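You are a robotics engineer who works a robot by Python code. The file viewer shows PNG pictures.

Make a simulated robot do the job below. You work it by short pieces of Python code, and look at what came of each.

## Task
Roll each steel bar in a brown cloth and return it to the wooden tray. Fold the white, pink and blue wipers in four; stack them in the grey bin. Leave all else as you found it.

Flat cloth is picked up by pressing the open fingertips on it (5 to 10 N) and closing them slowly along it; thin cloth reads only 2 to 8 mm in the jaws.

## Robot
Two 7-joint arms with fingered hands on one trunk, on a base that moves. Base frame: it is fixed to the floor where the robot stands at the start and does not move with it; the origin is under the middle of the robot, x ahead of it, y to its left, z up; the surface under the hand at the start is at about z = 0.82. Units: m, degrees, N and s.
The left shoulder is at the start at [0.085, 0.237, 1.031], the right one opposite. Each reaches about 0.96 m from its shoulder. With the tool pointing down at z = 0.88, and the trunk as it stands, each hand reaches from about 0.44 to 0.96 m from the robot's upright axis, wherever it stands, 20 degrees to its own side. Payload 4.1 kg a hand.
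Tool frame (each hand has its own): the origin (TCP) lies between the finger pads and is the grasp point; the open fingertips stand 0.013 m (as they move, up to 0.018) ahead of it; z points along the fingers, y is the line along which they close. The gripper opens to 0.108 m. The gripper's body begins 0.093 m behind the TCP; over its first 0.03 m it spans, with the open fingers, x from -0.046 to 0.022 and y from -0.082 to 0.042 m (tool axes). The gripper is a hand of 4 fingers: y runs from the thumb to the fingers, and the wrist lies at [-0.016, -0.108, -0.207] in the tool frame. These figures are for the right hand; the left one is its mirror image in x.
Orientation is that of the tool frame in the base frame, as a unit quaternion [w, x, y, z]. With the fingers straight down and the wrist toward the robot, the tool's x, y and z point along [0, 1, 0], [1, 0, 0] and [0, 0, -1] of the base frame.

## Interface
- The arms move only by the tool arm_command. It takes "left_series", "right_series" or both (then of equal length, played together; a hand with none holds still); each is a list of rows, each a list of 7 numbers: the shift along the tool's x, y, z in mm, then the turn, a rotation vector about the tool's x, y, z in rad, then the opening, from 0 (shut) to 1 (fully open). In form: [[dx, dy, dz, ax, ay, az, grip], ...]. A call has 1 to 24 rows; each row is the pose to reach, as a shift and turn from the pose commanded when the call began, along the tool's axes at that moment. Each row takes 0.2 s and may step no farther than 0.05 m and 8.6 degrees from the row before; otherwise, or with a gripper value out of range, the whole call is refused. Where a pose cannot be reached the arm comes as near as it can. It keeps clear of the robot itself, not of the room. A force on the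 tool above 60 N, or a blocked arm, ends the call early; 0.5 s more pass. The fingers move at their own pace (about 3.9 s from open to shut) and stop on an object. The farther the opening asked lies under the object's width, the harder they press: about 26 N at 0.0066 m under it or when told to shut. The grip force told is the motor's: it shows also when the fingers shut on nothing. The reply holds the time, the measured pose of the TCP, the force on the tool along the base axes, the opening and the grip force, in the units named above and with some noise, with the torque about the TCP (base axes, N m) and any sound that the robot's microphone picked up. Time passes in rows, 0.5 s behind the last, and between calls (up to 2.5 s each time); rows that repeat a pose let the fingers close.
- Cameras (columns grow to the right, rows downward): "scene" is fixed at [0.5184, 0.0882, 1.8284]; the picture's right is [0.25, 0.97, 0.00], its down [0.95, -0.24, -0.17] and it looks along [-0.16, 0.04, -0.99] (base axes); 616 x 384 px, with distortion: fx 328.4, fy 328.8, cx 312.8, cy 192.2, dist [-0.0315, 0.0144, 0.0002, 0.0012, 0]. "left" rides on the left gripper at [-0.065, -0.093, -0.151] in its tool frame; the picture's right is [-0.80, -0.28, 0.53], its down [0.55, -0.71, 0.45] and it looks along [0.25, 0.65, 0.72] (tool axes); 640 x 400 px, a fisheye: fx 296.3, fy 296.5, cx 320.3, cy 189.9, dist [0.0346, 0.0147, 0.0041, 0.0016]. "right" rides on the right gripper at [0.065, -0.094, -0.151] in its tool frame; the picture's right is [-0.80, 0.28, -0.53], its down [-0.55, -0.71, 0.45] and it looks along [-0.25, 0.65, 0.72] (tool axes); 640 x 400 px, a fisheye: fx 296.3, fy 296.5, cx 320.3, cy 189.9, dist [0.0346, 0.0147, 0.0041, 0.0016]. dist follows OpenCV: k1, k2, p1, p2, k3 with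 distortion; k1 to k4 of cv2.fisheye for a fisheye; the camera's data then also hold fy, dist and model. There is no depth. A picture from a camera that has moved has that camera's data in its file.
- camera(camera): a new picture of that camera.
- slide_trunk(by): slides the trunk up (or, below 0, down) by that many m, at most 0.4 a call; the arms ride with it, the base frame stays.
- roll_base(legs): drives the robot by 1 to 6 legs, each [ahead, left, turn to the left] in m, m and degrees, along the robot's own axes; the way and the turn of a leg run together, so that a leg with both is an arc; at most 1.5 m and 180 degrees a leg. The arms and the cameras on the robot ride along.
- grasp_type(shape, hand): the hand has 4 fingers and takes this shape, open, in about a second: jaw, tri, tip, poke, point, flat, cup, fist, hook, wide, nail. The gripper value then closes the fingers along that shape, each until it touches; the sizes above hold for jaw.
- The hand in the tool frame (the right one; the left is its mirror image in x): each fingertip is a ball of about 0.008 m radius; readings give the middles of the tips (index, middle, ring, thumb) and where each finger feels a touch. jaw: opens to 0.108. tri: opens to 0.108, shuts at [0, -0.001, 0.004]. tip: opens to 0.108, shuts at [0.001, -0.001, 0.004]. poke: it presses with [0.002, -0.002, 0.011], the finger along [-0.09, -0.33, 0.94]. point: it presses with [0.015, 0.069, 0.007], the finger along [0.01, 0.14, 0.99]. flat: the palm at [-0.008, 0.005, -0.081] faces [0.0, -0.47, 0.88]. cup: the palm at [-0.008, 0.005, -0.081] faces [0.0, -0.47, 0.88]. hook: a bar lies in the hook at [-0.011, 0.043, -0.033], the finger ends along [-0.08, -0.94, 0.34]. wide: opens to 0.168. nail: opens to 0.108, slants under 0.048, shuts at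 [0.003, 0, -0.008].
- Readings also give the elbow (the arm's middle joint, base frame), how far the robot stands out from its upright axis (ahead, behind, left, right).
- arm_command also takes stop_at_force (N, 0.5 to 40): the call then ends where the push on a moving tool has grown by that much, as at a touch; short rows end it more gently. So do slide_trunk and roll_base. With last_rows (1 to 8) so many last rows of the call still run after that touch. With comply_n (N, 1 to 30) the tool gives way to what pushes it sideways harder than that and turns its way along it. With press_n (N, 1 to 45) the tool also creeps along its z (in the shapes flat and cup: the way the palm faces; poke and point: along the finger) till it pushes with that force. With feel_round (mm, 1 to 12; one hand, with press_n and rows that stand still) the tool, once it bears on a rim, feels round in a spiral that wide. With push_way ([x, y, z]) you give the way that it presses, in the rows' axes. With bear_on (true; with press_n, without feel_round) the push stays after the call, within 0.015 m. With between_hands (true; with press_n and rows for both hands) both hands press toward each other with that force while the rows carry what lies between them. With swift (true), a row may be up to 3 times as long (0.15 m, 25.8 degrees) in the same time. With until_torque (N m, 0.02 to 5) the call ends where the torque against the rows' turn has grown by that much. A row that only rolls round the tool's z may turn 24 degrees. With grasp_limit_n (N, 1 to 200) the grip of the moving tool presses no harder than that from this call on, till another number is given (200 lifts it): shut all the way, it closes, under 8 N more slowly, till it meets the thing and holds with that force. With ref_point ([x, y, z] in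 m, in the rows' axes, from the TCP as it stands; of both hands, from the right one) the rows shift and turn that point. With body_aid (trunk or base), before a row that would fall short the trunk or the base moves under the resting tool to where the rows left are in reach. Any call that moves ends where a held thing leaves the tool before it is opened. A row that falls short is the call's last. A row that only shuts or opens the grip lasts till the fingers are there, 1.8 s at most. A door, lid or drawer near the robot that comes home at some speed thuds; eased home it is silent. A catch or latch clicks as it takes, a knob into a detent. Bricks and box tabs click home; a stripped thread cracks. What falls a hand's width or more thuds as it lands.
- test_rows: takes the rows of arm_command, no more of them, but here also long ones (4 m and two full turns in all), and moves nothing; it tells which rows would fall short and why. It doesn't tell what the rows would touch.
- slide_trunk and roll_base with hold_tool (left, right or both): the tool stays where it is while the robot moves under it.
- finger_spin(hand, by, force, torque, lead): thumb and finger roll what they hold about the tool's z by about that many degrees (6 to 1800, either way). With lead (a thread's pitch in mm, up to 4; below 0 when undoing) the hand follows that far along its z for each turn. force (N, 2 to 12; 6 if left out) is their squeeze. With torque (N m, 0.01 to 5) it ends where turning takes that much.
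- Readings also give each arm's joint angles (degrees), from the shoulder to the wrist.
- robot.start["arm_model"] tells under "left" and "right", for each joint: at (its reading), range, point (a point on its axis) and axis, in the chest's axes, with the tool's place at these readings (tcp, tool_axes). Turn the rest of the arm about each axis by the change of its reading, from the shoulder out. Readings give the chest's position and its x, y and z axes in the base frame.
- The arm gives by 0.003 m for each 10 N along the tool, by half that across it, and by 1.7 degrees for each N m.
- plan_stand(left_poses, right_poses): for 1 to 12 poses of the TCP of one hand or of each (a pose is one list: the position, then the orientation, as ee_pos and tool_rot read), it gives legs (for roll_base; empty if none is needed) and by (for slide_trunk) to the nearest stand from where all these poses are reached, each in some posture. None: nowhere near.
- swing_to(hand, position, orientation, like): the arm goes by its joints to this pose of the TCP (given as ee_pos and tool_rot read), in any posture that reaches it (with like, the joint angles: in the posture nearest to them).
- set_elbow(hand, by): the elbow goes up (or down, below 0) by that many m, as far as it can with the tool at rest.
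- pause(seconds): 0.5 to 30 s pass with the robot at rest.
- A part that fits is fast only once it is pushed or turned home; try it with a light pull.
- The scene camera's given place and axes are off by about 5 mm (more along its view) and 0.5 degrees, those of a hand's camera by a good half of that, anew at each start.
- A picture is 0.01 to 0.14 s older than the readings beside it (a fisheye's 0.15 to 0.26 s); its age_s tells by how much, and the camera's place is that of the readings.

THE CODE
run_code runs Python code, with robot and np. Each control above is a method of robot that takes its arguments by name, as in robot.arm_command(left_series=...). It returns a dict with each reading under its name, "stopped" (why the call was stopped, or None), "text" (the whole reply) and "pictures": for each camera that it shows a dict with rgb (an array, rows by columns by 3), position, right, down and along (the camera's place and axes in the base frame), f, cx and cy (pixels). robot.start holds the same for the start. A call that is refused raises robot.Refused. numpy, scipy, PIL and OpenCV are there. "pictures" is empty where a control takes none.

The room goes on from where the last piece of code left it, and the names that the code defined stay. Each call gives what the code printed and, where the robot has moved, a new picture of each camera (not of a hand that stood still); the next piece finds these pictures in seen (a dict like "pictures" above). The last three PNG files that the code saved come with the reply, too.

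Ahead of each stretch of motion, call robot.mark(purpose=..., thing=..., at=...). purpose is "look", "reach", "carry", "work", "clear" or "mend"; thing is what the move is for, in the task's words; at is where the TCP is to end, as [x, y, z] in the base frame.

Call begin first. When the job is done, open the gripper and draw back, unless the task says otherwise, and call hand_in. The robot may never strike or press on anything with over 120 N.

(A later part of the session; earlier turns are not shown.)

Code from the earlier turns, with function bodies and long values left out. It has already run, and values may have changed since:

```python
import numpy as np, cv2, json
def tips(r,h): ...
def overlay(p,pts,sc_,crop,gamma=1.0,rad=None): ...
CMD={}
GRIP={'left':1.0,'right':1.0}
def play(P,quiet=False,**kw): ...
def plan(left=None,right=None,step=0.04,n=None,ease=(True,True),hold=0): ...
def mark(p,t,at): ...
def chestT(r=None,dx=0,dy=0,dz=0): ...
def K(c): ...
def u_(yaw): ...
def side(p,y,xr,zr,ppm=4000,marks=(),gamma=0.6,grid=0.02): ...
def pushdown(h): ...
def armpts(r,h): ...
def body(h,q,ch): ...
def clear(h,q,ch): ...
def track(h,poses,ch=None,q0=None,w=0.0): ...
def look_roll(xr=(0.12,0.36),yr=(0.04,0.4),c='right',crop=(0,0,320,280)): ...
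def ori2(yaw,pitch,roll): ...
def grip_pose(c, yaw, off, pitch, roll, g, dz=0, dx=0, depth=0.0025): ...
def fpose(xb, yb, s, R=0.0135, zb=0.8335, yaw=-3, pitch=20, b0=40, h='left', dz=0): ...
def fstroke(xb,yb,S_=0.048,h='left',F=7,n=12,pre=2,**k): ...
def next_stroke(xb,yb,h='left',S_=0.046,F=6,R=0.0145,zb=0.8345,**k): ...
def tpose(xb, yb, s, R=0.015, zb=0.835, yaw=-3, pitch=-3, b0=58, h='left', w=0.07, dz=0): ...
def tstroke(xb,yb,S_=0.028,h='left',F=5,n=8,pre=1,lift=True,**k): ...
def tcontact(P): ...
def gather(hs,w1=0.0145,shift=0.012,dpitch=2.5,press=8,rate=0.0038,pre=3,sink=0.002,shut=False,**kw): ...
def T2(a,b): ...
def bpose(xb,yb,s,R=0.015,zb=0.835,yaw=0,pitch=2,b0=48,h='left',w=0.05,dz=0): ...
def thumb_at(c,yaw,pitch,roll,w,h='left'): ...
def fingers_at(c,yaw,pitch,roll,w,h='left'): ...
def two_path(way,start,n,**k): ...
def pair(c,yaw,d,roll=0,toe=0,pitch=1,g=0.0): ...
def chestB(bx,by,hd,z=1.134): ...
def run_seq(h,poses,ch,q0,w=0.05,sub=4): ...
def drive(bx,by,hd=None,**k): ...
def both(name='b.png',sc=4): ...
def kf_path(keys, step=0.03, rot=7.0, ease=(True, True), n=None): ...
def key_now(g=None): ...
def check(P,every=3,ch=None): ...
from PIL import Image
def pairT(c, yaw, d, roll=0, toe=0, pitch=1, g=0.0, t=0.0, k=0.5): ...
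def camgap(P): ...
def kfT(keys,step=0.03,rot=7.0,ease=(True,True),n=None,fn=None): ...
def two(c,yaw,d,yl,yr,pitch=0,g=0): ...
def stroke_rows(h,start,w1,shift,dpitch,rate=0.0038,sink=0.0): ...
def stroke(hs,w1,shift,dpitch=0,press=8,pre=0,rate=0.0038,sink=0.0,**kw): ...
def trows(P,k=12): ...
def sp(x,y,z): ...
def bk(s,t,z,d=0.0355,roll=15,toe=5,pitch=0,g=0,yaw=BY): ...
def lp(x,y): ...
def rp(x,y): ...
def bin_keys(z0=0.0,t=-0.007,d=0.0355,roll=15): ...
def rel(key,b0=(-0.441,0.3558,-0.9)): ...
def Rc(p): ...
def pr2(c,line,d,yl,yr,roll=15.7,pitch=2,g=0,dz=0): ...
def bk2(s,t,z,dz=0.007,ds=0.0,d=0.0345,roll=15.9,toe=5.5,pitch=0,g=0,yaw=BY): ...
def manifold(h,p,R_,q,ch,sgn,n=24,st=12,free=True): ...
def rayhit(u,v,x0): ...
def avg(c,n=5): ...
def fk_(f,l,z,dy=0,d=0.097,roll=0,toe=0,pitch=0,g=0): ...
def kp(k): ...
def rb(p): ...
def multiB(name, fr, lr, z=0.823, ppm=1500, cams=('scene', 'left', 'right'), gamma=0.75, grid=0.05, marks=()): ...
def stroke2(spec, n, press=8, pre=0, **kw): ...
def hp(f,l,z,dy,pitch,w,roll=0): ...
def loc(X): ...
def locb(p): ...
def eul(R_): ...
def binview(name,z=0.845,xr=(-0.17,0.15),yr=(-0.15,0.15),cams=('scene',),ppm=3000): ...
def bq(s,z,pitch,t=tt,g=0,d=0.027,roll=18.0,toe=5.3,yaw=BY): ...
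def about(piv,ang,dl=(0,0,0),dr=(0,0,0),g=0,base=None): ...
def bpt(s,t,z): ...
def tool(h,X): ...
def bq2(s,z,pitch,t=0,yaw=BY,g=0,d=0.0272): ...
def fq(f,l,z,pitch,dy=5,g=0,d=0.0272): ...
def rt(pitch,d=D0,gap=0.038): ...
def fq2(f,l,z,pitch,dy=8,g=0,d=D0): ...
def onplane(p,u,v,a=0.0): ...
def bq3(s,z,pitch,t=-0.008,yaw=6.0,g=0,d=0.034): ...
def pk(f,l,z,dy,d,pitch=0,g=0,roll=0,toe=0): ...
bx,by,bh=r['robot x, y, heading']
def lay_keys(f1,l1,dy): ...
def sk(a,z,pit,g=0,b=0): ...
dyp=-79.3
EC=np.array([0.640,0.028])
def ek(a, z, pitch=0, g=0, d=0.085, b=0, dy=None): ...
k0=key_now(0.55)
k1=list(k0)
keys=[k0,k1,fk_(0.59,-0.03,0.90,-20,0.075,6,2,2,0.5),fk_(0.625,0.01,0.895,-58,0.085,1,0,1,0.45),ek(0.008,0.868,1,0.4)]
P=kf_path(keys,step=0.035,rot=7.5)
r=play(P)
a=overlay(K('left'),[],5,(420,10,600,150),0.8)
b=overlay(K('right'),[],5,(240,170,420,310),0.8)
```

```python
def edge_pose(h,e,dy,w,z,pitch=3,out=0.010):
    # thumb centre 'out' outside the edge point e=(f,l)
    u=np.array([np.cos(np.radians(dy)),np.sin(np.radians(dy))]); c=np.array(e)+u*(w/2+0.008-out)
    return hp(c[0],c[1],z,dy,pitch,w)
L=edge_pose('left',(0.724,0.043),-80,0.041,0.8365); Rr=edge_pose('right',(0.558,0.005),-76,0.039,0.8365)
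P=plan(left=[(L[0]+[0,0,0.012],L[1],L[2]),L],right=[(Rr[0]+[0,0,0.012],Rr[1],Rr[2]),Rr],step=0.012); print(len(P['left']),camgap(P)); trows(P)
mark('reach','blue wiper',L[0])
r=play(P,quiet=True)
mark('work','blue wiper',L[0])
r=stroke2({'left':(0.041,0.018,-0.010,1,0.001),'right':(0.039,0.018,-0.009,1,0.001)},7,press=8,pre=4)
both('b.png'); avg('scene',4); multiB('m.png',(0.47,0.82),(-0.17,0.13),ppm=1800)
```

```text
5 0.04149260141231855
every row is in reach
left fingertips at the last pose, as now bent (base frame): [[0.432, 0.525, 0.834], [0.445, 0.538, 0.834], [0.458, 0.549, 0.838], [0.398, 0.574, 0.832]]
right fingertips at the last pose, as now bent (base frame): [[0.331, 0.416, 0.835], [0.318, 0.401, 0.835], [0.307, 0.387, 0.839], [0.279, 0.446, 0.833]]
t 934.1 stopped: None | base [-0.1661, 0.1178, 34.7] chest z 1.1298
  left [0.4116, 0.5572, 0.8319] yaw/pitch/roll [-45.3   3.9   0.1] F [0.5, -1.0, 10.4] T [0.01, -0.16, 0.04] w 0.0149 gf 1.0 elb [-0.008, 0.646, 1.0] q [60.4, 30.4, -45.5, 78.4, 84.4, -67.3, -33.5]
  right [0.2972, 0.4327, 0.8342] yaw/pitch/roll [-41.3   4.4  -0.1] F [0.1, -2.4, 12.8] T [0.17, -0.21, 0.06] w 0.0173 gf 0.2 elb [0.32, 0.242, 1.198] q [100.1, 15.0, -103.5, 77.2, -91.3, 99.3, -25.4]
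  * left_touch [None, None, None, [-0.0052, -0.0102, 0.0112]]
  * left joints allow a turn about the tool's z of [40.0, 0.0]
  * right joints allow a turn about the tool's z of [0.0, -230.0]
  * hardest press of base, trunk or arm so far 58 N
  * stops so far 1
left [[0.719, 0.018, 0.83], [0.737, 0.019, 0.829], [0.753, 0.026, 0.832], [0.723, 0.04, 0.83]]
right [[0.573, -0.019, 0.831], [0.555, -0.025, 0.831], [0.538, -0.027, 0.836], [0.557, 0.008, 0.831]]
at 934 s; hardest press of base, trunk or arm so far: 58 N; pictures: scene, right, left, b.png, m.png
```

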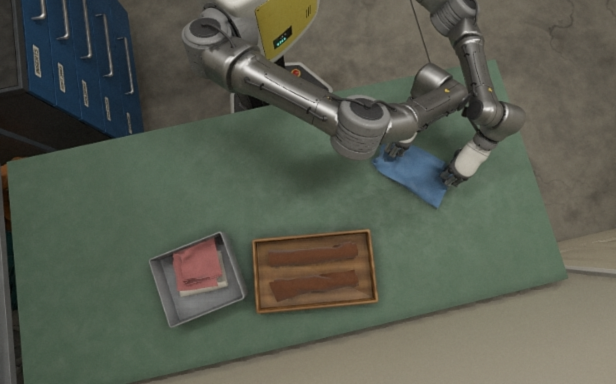

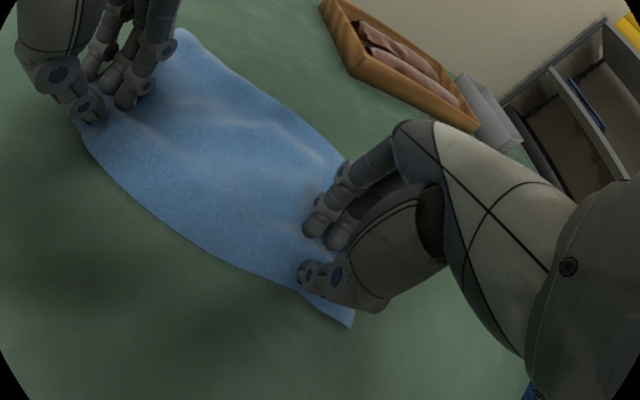

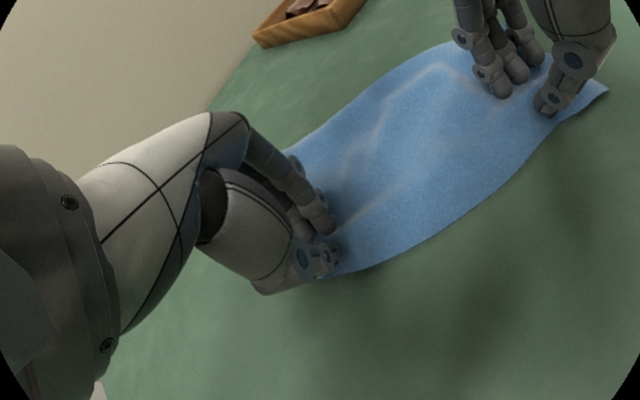

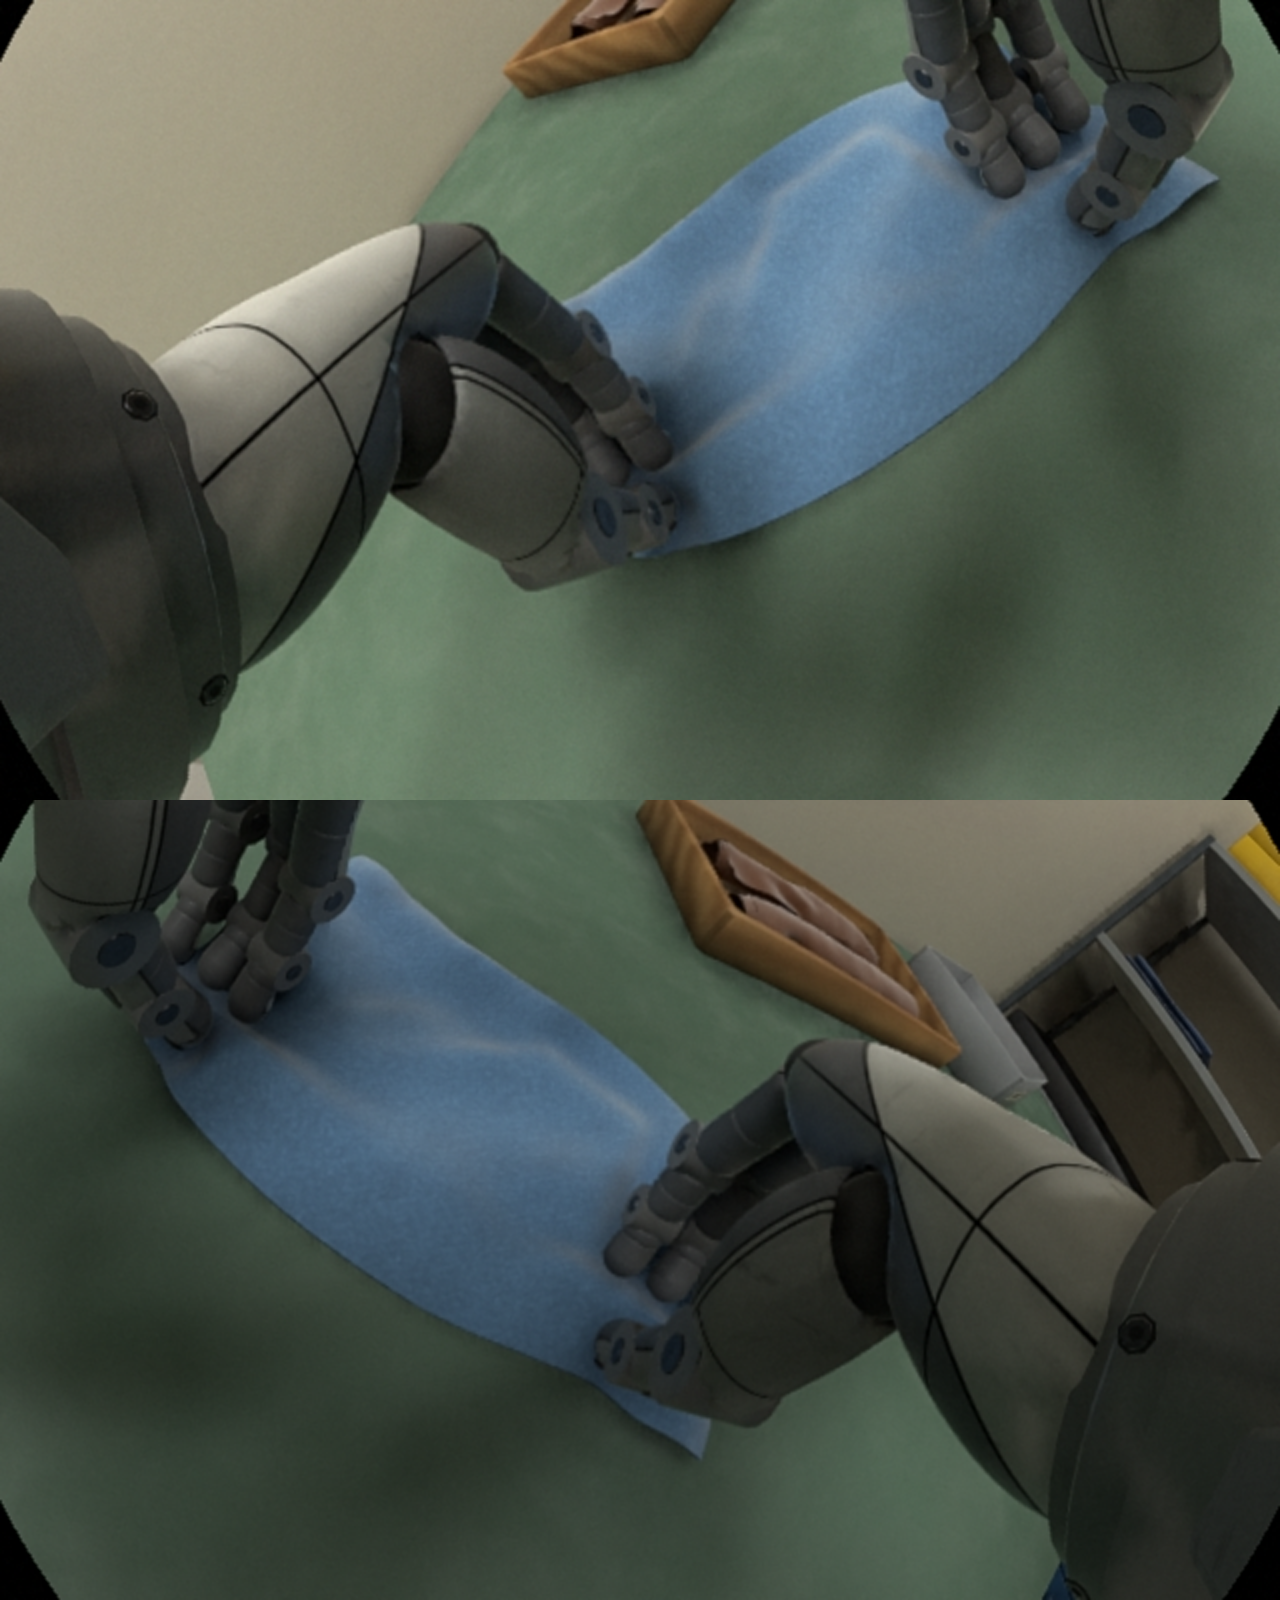

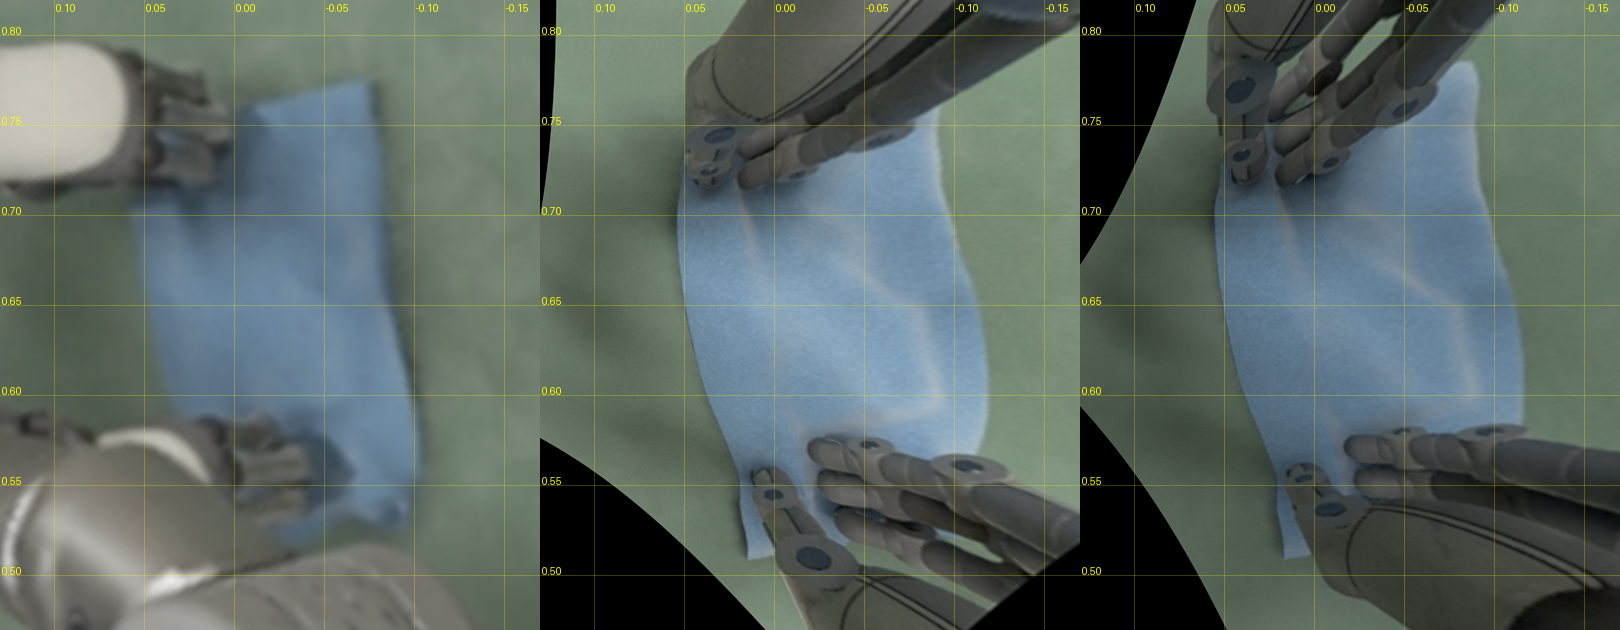

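```python
L=edge_pose('left',(0.724,0.055),-80,0.037,0.8385,pitch=6.5,out=-0.006); Rr=edge_pose('right',(0.560,0.021),-76,0.037,0.8395,pitch=6.5,out=-0.006)
P=plan(left=[(CMD['left'][0]+[0,0,0.012],CMD['left'][1],GRIP['left']),(L[0]+[0,0,0.006],L[1],L[2]),L],right=[(CMD['right'][0]+[0,0,0.012],CMD['right'][1],GRIP['right']),(Rr[0]+[0,0,0.006],Rr[1],Rr[2]),Rr],n=7); print(len(P['left']),camgap(P))
mark('mend','blue wiper',L[0])
r=play(P)
for h in ('left','right'): print(h,[rb(t).tolist() for t in tips(r,h)])
both('b.png'); multiB('m.png',(0.47,0.82),(-0.17,0.13),ppm=2400,cams=('left','right'))
```

```text
7 0.04295376997690151
t 936.3 stopped: None | base [-0.1661, 0.1178, 34.7] chest z 1.1297
  left [0.4198, 0.5541, 0.8363] yaw/pitch/roll [-45.3   6.3  -0.1] F [-1.0, 2.3, 4.2] T [-0.07, -0.11, -0.04] w 0.0358 gf 0.1 elb [-0.005, 0.644, 0.998] q [60.3, 29.8, -44.3, 77.7, 85.4, -66.5, -34.5]
  right [0.3063, 0.4337, 0.8367] yaw/pitch/roll [-41.2   5.8   0. ] F [-1.6, -1.2, 0.6] T [0.05, -0.24, 0.27] w 0.0362 gf 0.1 elb [0.318, 0.243, 1.201] q [100.6, 14.8, -104.2, 76.4, -91.6, 100.1, -26.2]
  * left joints allow a turn about the tool's z of [40.0, 0.0]
  * right joints allow a turn about the tool's z of [0.0, -130.0]
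  * hardest press of base, trunk or arm so far 58 N
  * stops so far 1
left [[0.727, -0.002, 0.836], [0.744, 0.001, 0.835], [0.761, 0.004, 0.839], [0.728, 0.051, 0.831]]
right [[0.584, -0.033, 0.835], [0.565, -0.037, 0.835], [0.548, -0.043, 0.839], [0.56, 0.016, 0.831]]
at 936 s; hardest press of base, trunk or arm so far: 58 N; pictures: scene, right, left, b.png, m.png
```

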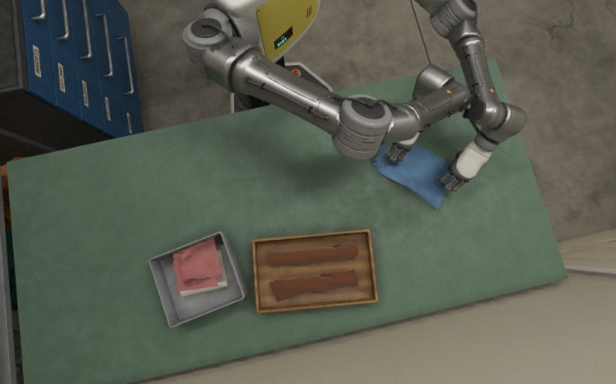

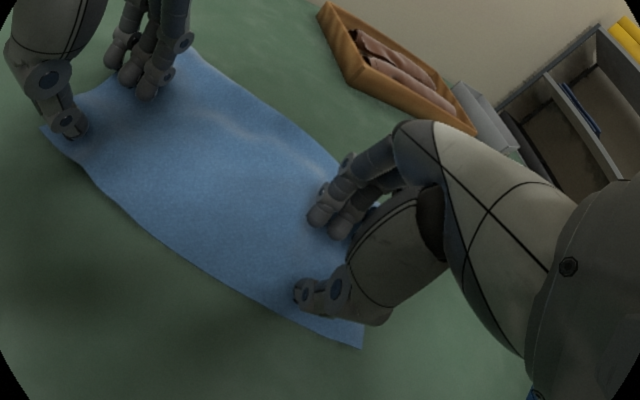

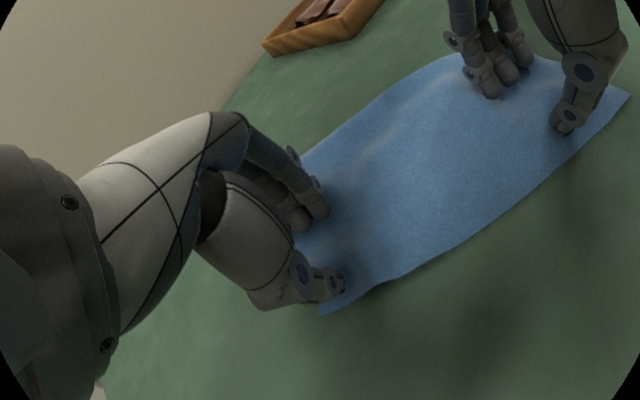

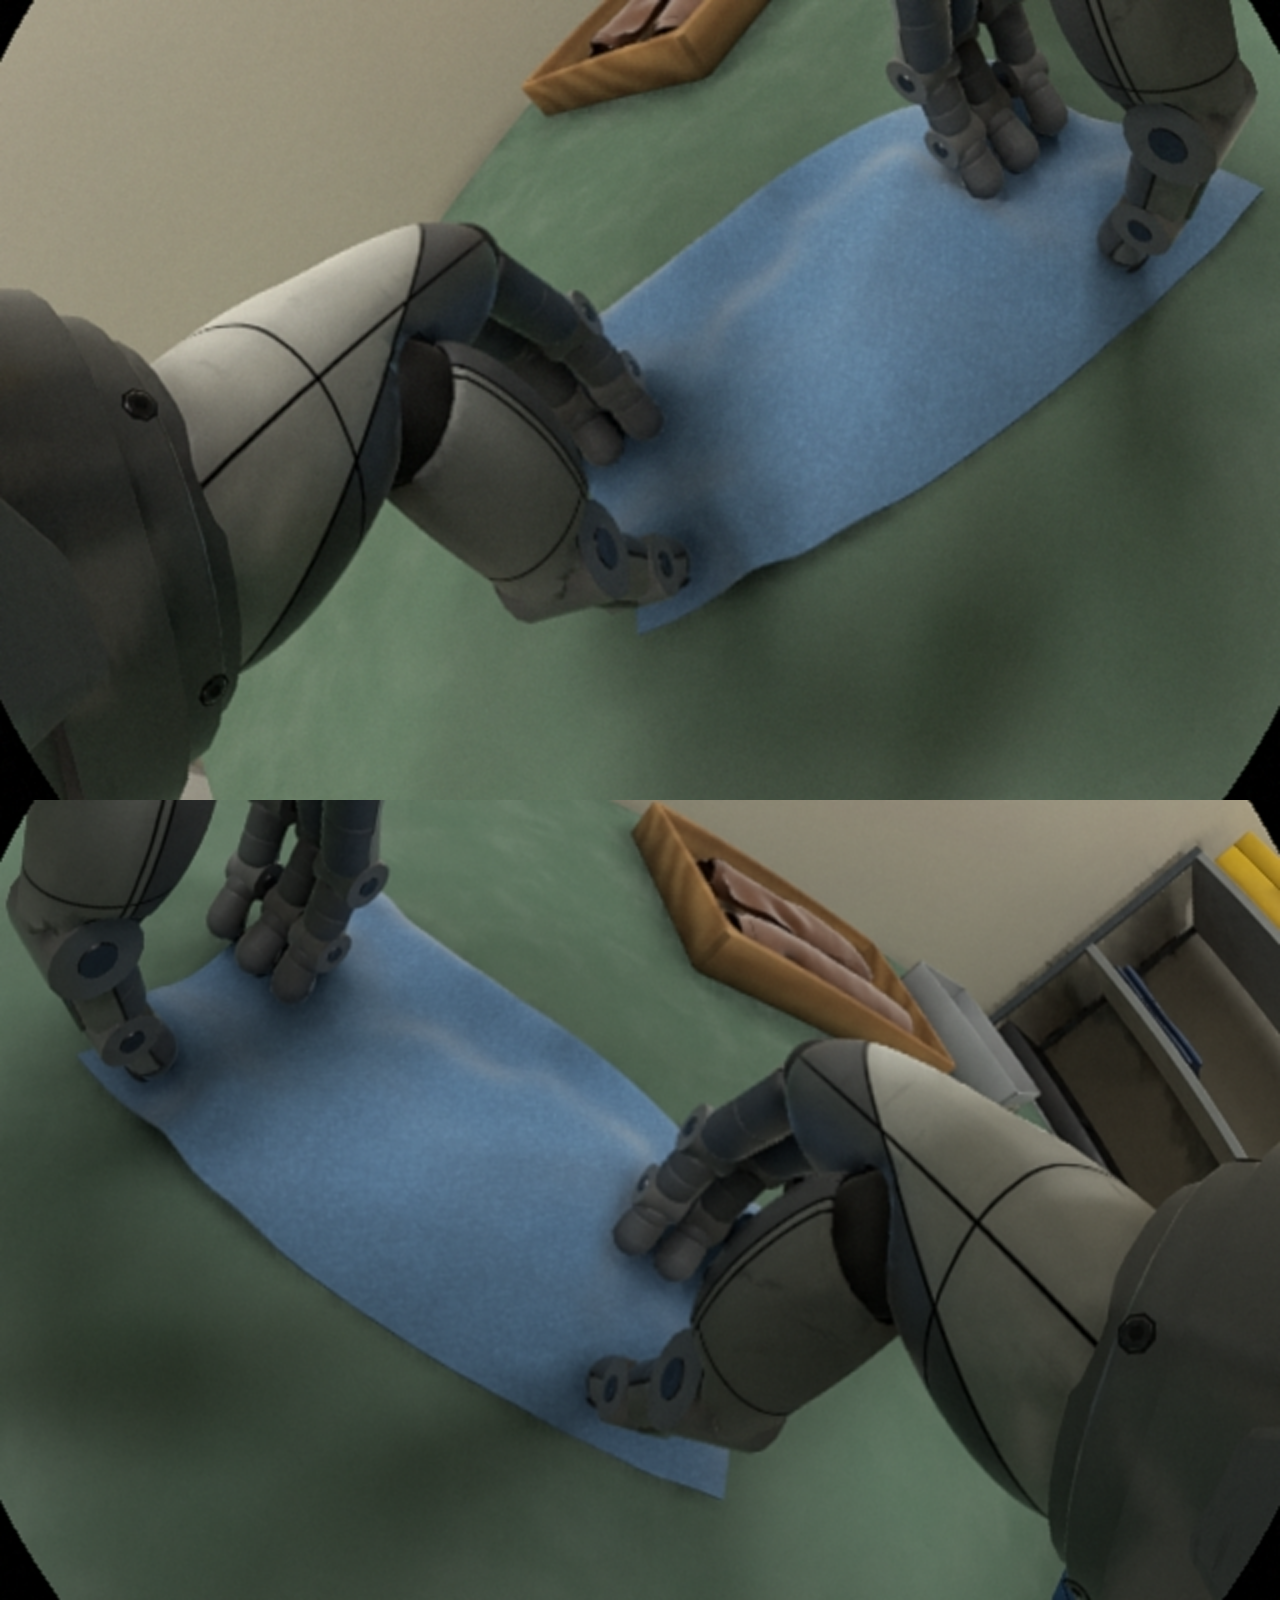

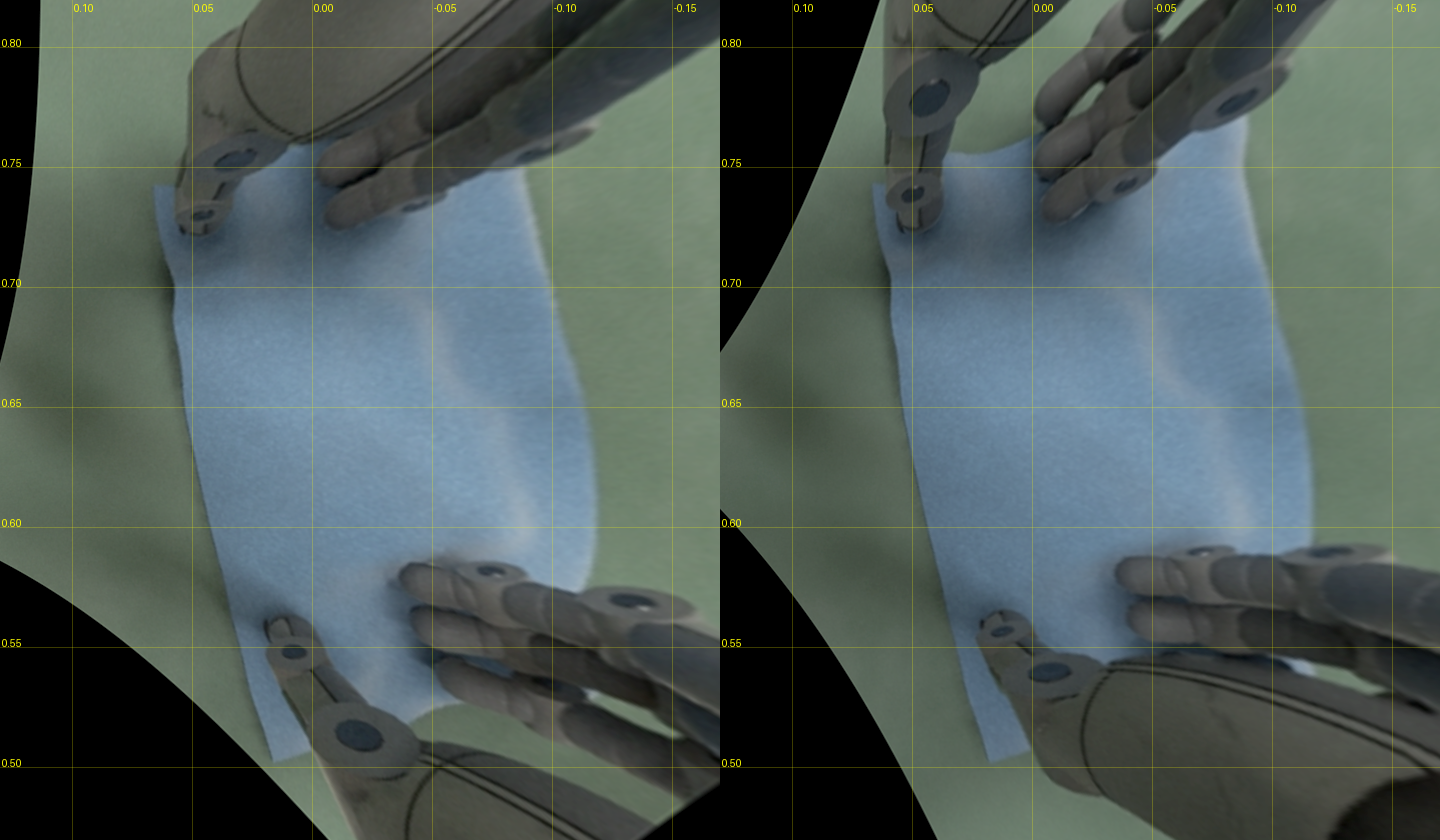

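```python
mark('work','blue wiper',CMD['left'][0])
r=stroke2({'left':(0.037,0.0155,-0.012,-0.5,0.001),'right':(0.037,0.0155,-0.012,-0.5,0.001)},7,press=8.5,pre=4)
both('b.png'); multiB('m.png',(0.47,0.82),(-0.17,0.13),ppm=2400,cams=('left','right'))
```

```text
t 939.0 stopped: None | base [-0.1661, 0.1177, 34.7] chest z 1.1299
  left [0.4132, 0.5602, 0.8317] yaw/pitch/roll [-45.2   6.5   0.1] F [1.6, 0.4, 10.6] T [-0.24, -0.06, -0.01] w 0.0144 gf 0.0 elb [-0.012, 0.647, 0.994] q [59.3, 30.4, -43.9, 77.9, 85.7, -66.3, -35.6]
  right [0.2986, 0.4396, 0.8323] yaw/pitch/roll [-41.3   6.2   0.1] F [0.9, -3.2, 12.0] T [-0.06, -0.11, 0.17] w 0.0161 gf 8.0 elb [0.31, 0.252, 1.194] q [100.2, 12.9, -104.2, 74.4, -91.6, 100.5, -26.3]
  * left_touch [None, None, None, [-0.0053, -0.0092, 0.0112]]
  * left joints allow a turn about the tool's z of [40.0, 0.0]
  * right joints allow a turn about the tool's z of [0.0, -130.0]
  * hardest press of base, trunk or arm so far 58 N
  * stops so far 1
left [[0.722, 0.016, 0.829], [0.74, 0.021, 0.83], [0.757, 0.022, 0.832], [0.725, 0.039, 0.831]]
right [[0.576, -0.01, 0.83], [0.56, -0.017, 0.831], [0.542, -0.018, 0.833], [0.567, 0.004, 0.833]]
at 940 s; hardest press of base, trunk or arm so far: 58 N; pictures: scene, right, left, b.png, m.png
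```

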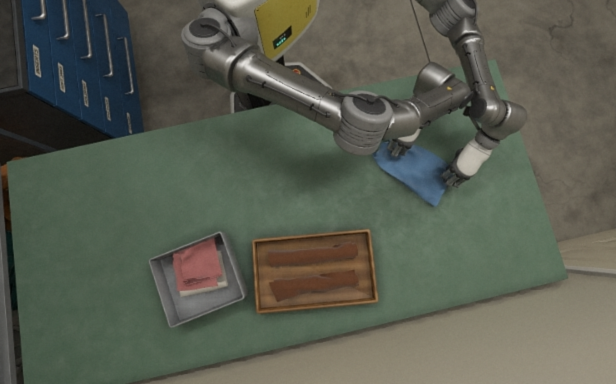

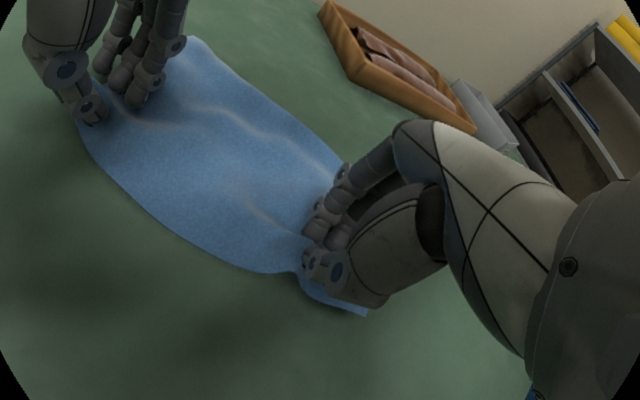

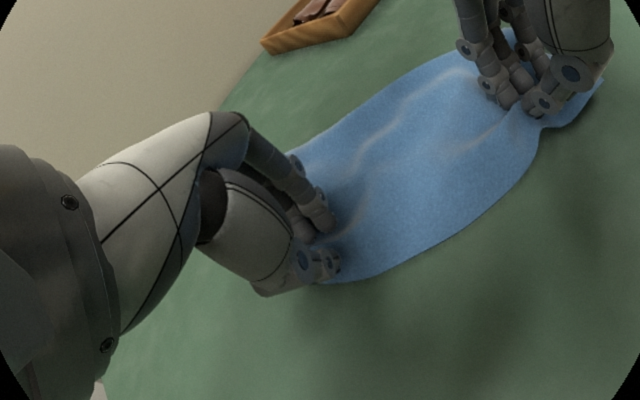

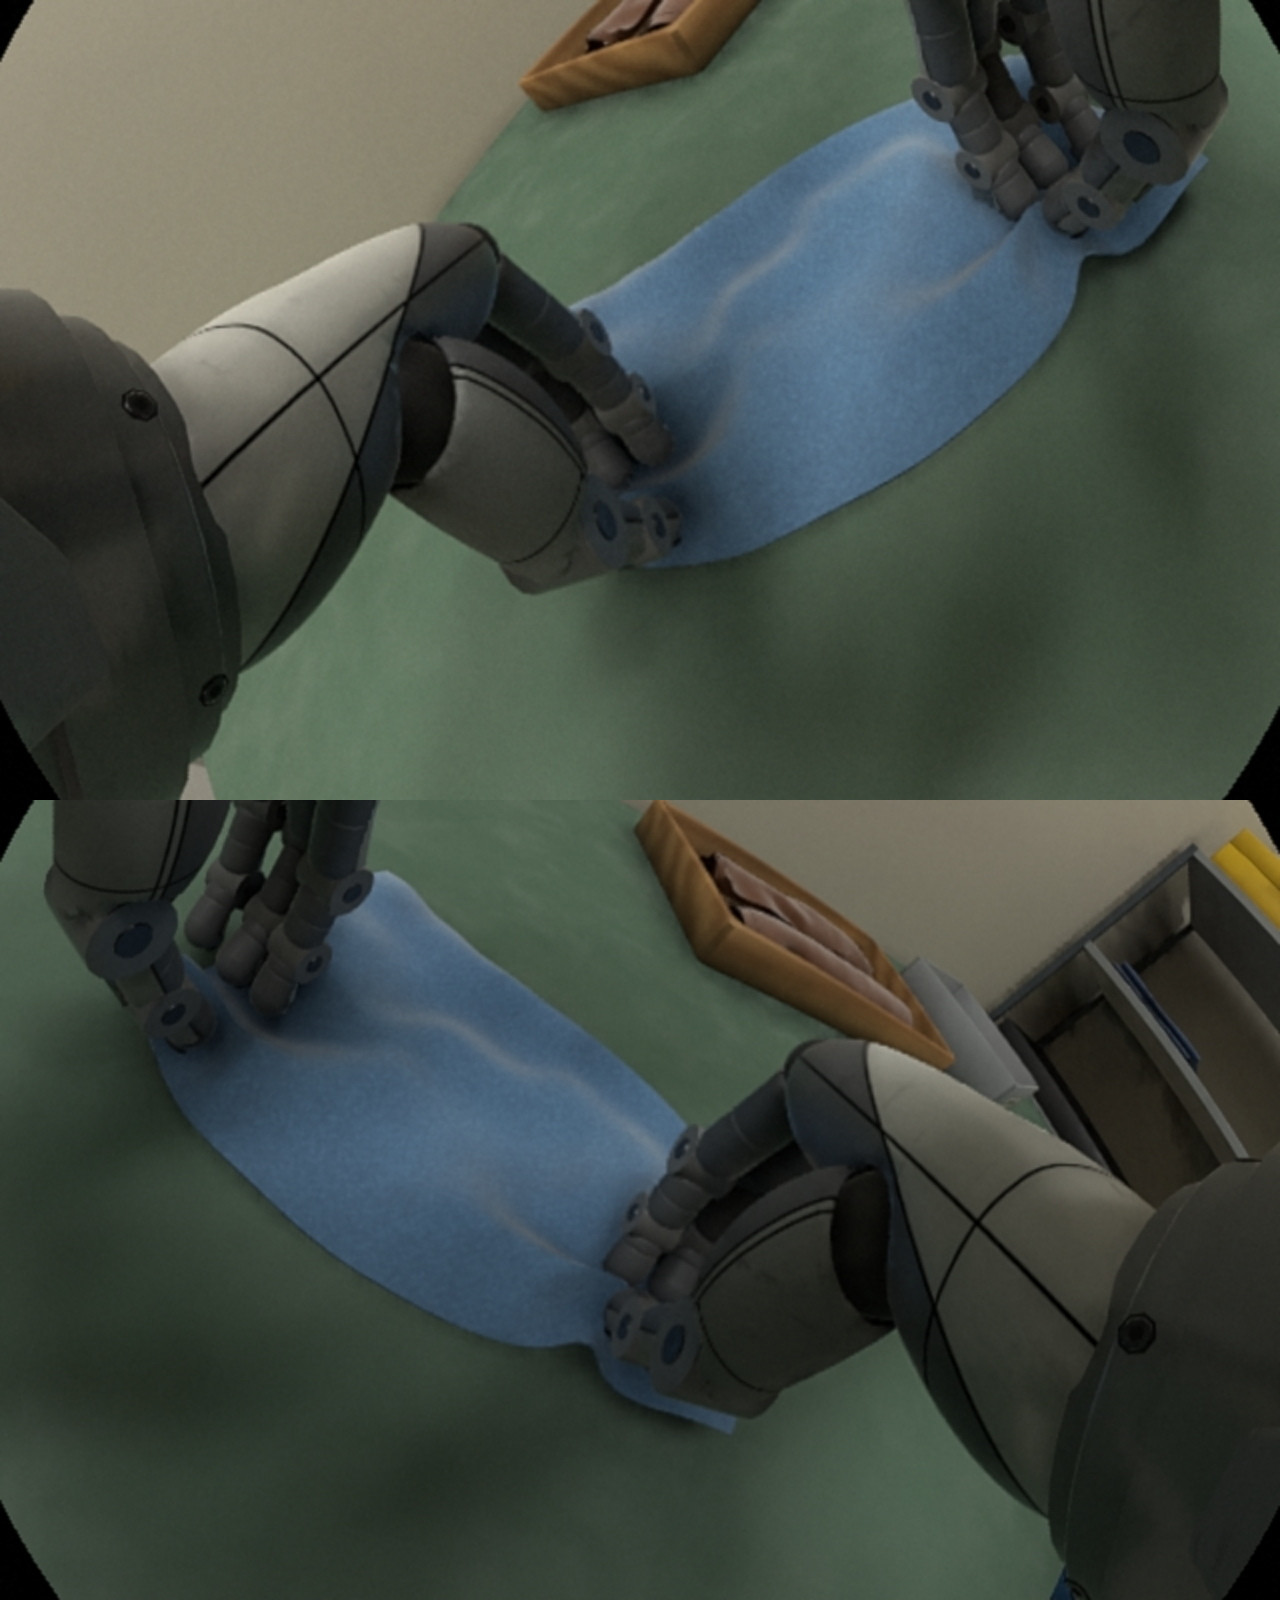

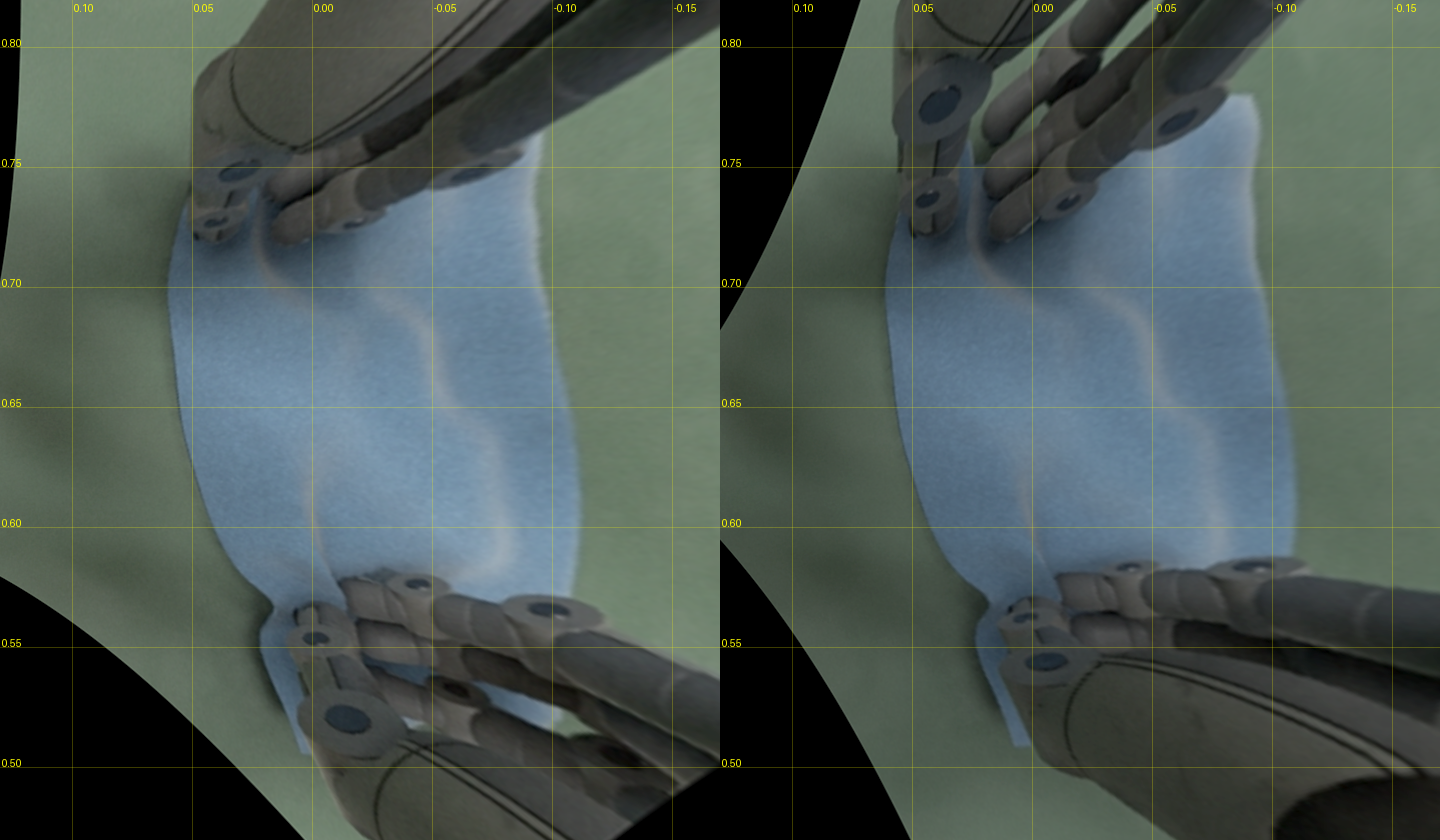

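```python
r=gather(['left','right'],w1=0.0145,shift=-0.003,dpitch=0.5,press=8,pre=0,sink=0.001,shut=True,grasp_limit_n=14)
P={h:[(CMD[h][0]+np.array([0,0,dz])+u_(bh-78)*da,CMD[h][1],0.0) for dz,da in [(0.004,0),(0.010,0.001),(0.018,0.003),(0.028,0.006),(0.038,0.010),(0.045,0.013)]] for h in ('left','right')}
mark('work','blue wiper',P['left'][-1][0])
r=play(P)
both('b.png'); multiB('m.png',(0.47,0.82),(-0.17,0.13),ppm=2400,cams=('left','right'))
```

```text
t 941.6 stopped: None | base [-0.1661, 0.1178, 34.7] chest z 1.1297
  left [0.4097, 0.5642, 0.8351] yaw/pitch/roll [-45.3   6.2  -0.2] F [0.0, 1.3, 9.2] T [-0.04, 0.07, -0.13] w 0.0 gf 14.0 elb [-0.014, 0.65, 0.996] q [59.4, 31.0, -43.7, 78.4, 86.0, -67.0, -35.2]
  right [0.2957, 0.4425, 0.8354] yaw/pitch/roll [-41.5   6.1   0.1] F [-0.1, -2.8, 8.2] T [0.01, -0.42, 0.25] w 0.0 gf 14.3 elb [0.309, 0.253, 1.196] q [100.5, 12.7, -103.9, 74.3, -91.2, 100.7, -26.1]
  * left_mean force [0.39, 1.57, 9.23]
  * right_mean force [-1.09, -2.67, 9.11]
  * left joints allow a turn about the tool's z of [40.0, 0.0]
  * right joints allow a turn about the tool's z of [0.0, -130.0]
  * hardest press of base, trunk or arm so far 58 N
  * stops so far 1
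left [[-0.0101, 0.0033, 0.0034], [0.0101, 0.0023, 0.0052], [0.0272, -0.0009, 0.0007], [-0.0009, -0.009, 0.0039]] tips z [0.8321 0.8301 0.8342 0.8302]
right [[0.0096, 0.0121, 0.0057], [-0.0091, 0.0147, 0.0052], [-0.0271, 0.0051, 0.0007], [0.0014, -0.0017, 0.0028]] tips z [0.831  0.8318 0.8352 0.8324]
t 943.4 stopped: None | base [-0.1661, 0.1178, 34.7] chest z 1.131
  left [0.4189, 0.5554, 0.8767] yaw/pitch/roll [-45.3   6.5  -0.1] F [0.1, 4.1, 0.6] T [-0.61, 0.09, -0.39] w 0.0 gf 14.4 elb [-0.005, 0.651, 1.016] q [62.3, 31.2, -42.7, 79.9, 86.5, -68.9, -31.9]
  right [0.3055, 0.4346, 0.877] yaw/pitch/roll [-41.3   5.9  -0. ] F [-2.7, -0.5, -0.9] T [0.17, -0.31, 0.2] w 0.0 gf 14.4 elb [0.311, 0.241, 1.239] q [105.9, 16.2, -105.6, 78.0, -86.7, 99.7, -27.3]
  * left joints allow a turn about the tool's z of [40.0, 0.0]
  * right joints allow a turn about the tool's z of [0.0, -130.0]
  * hardest press of base, trunk or arm so far 58 N
  * stops so far 1
at 943 s; hardest press of base, trunk or arm so far: 58 N; pictures: scene, right, left, b.png, m.png
```

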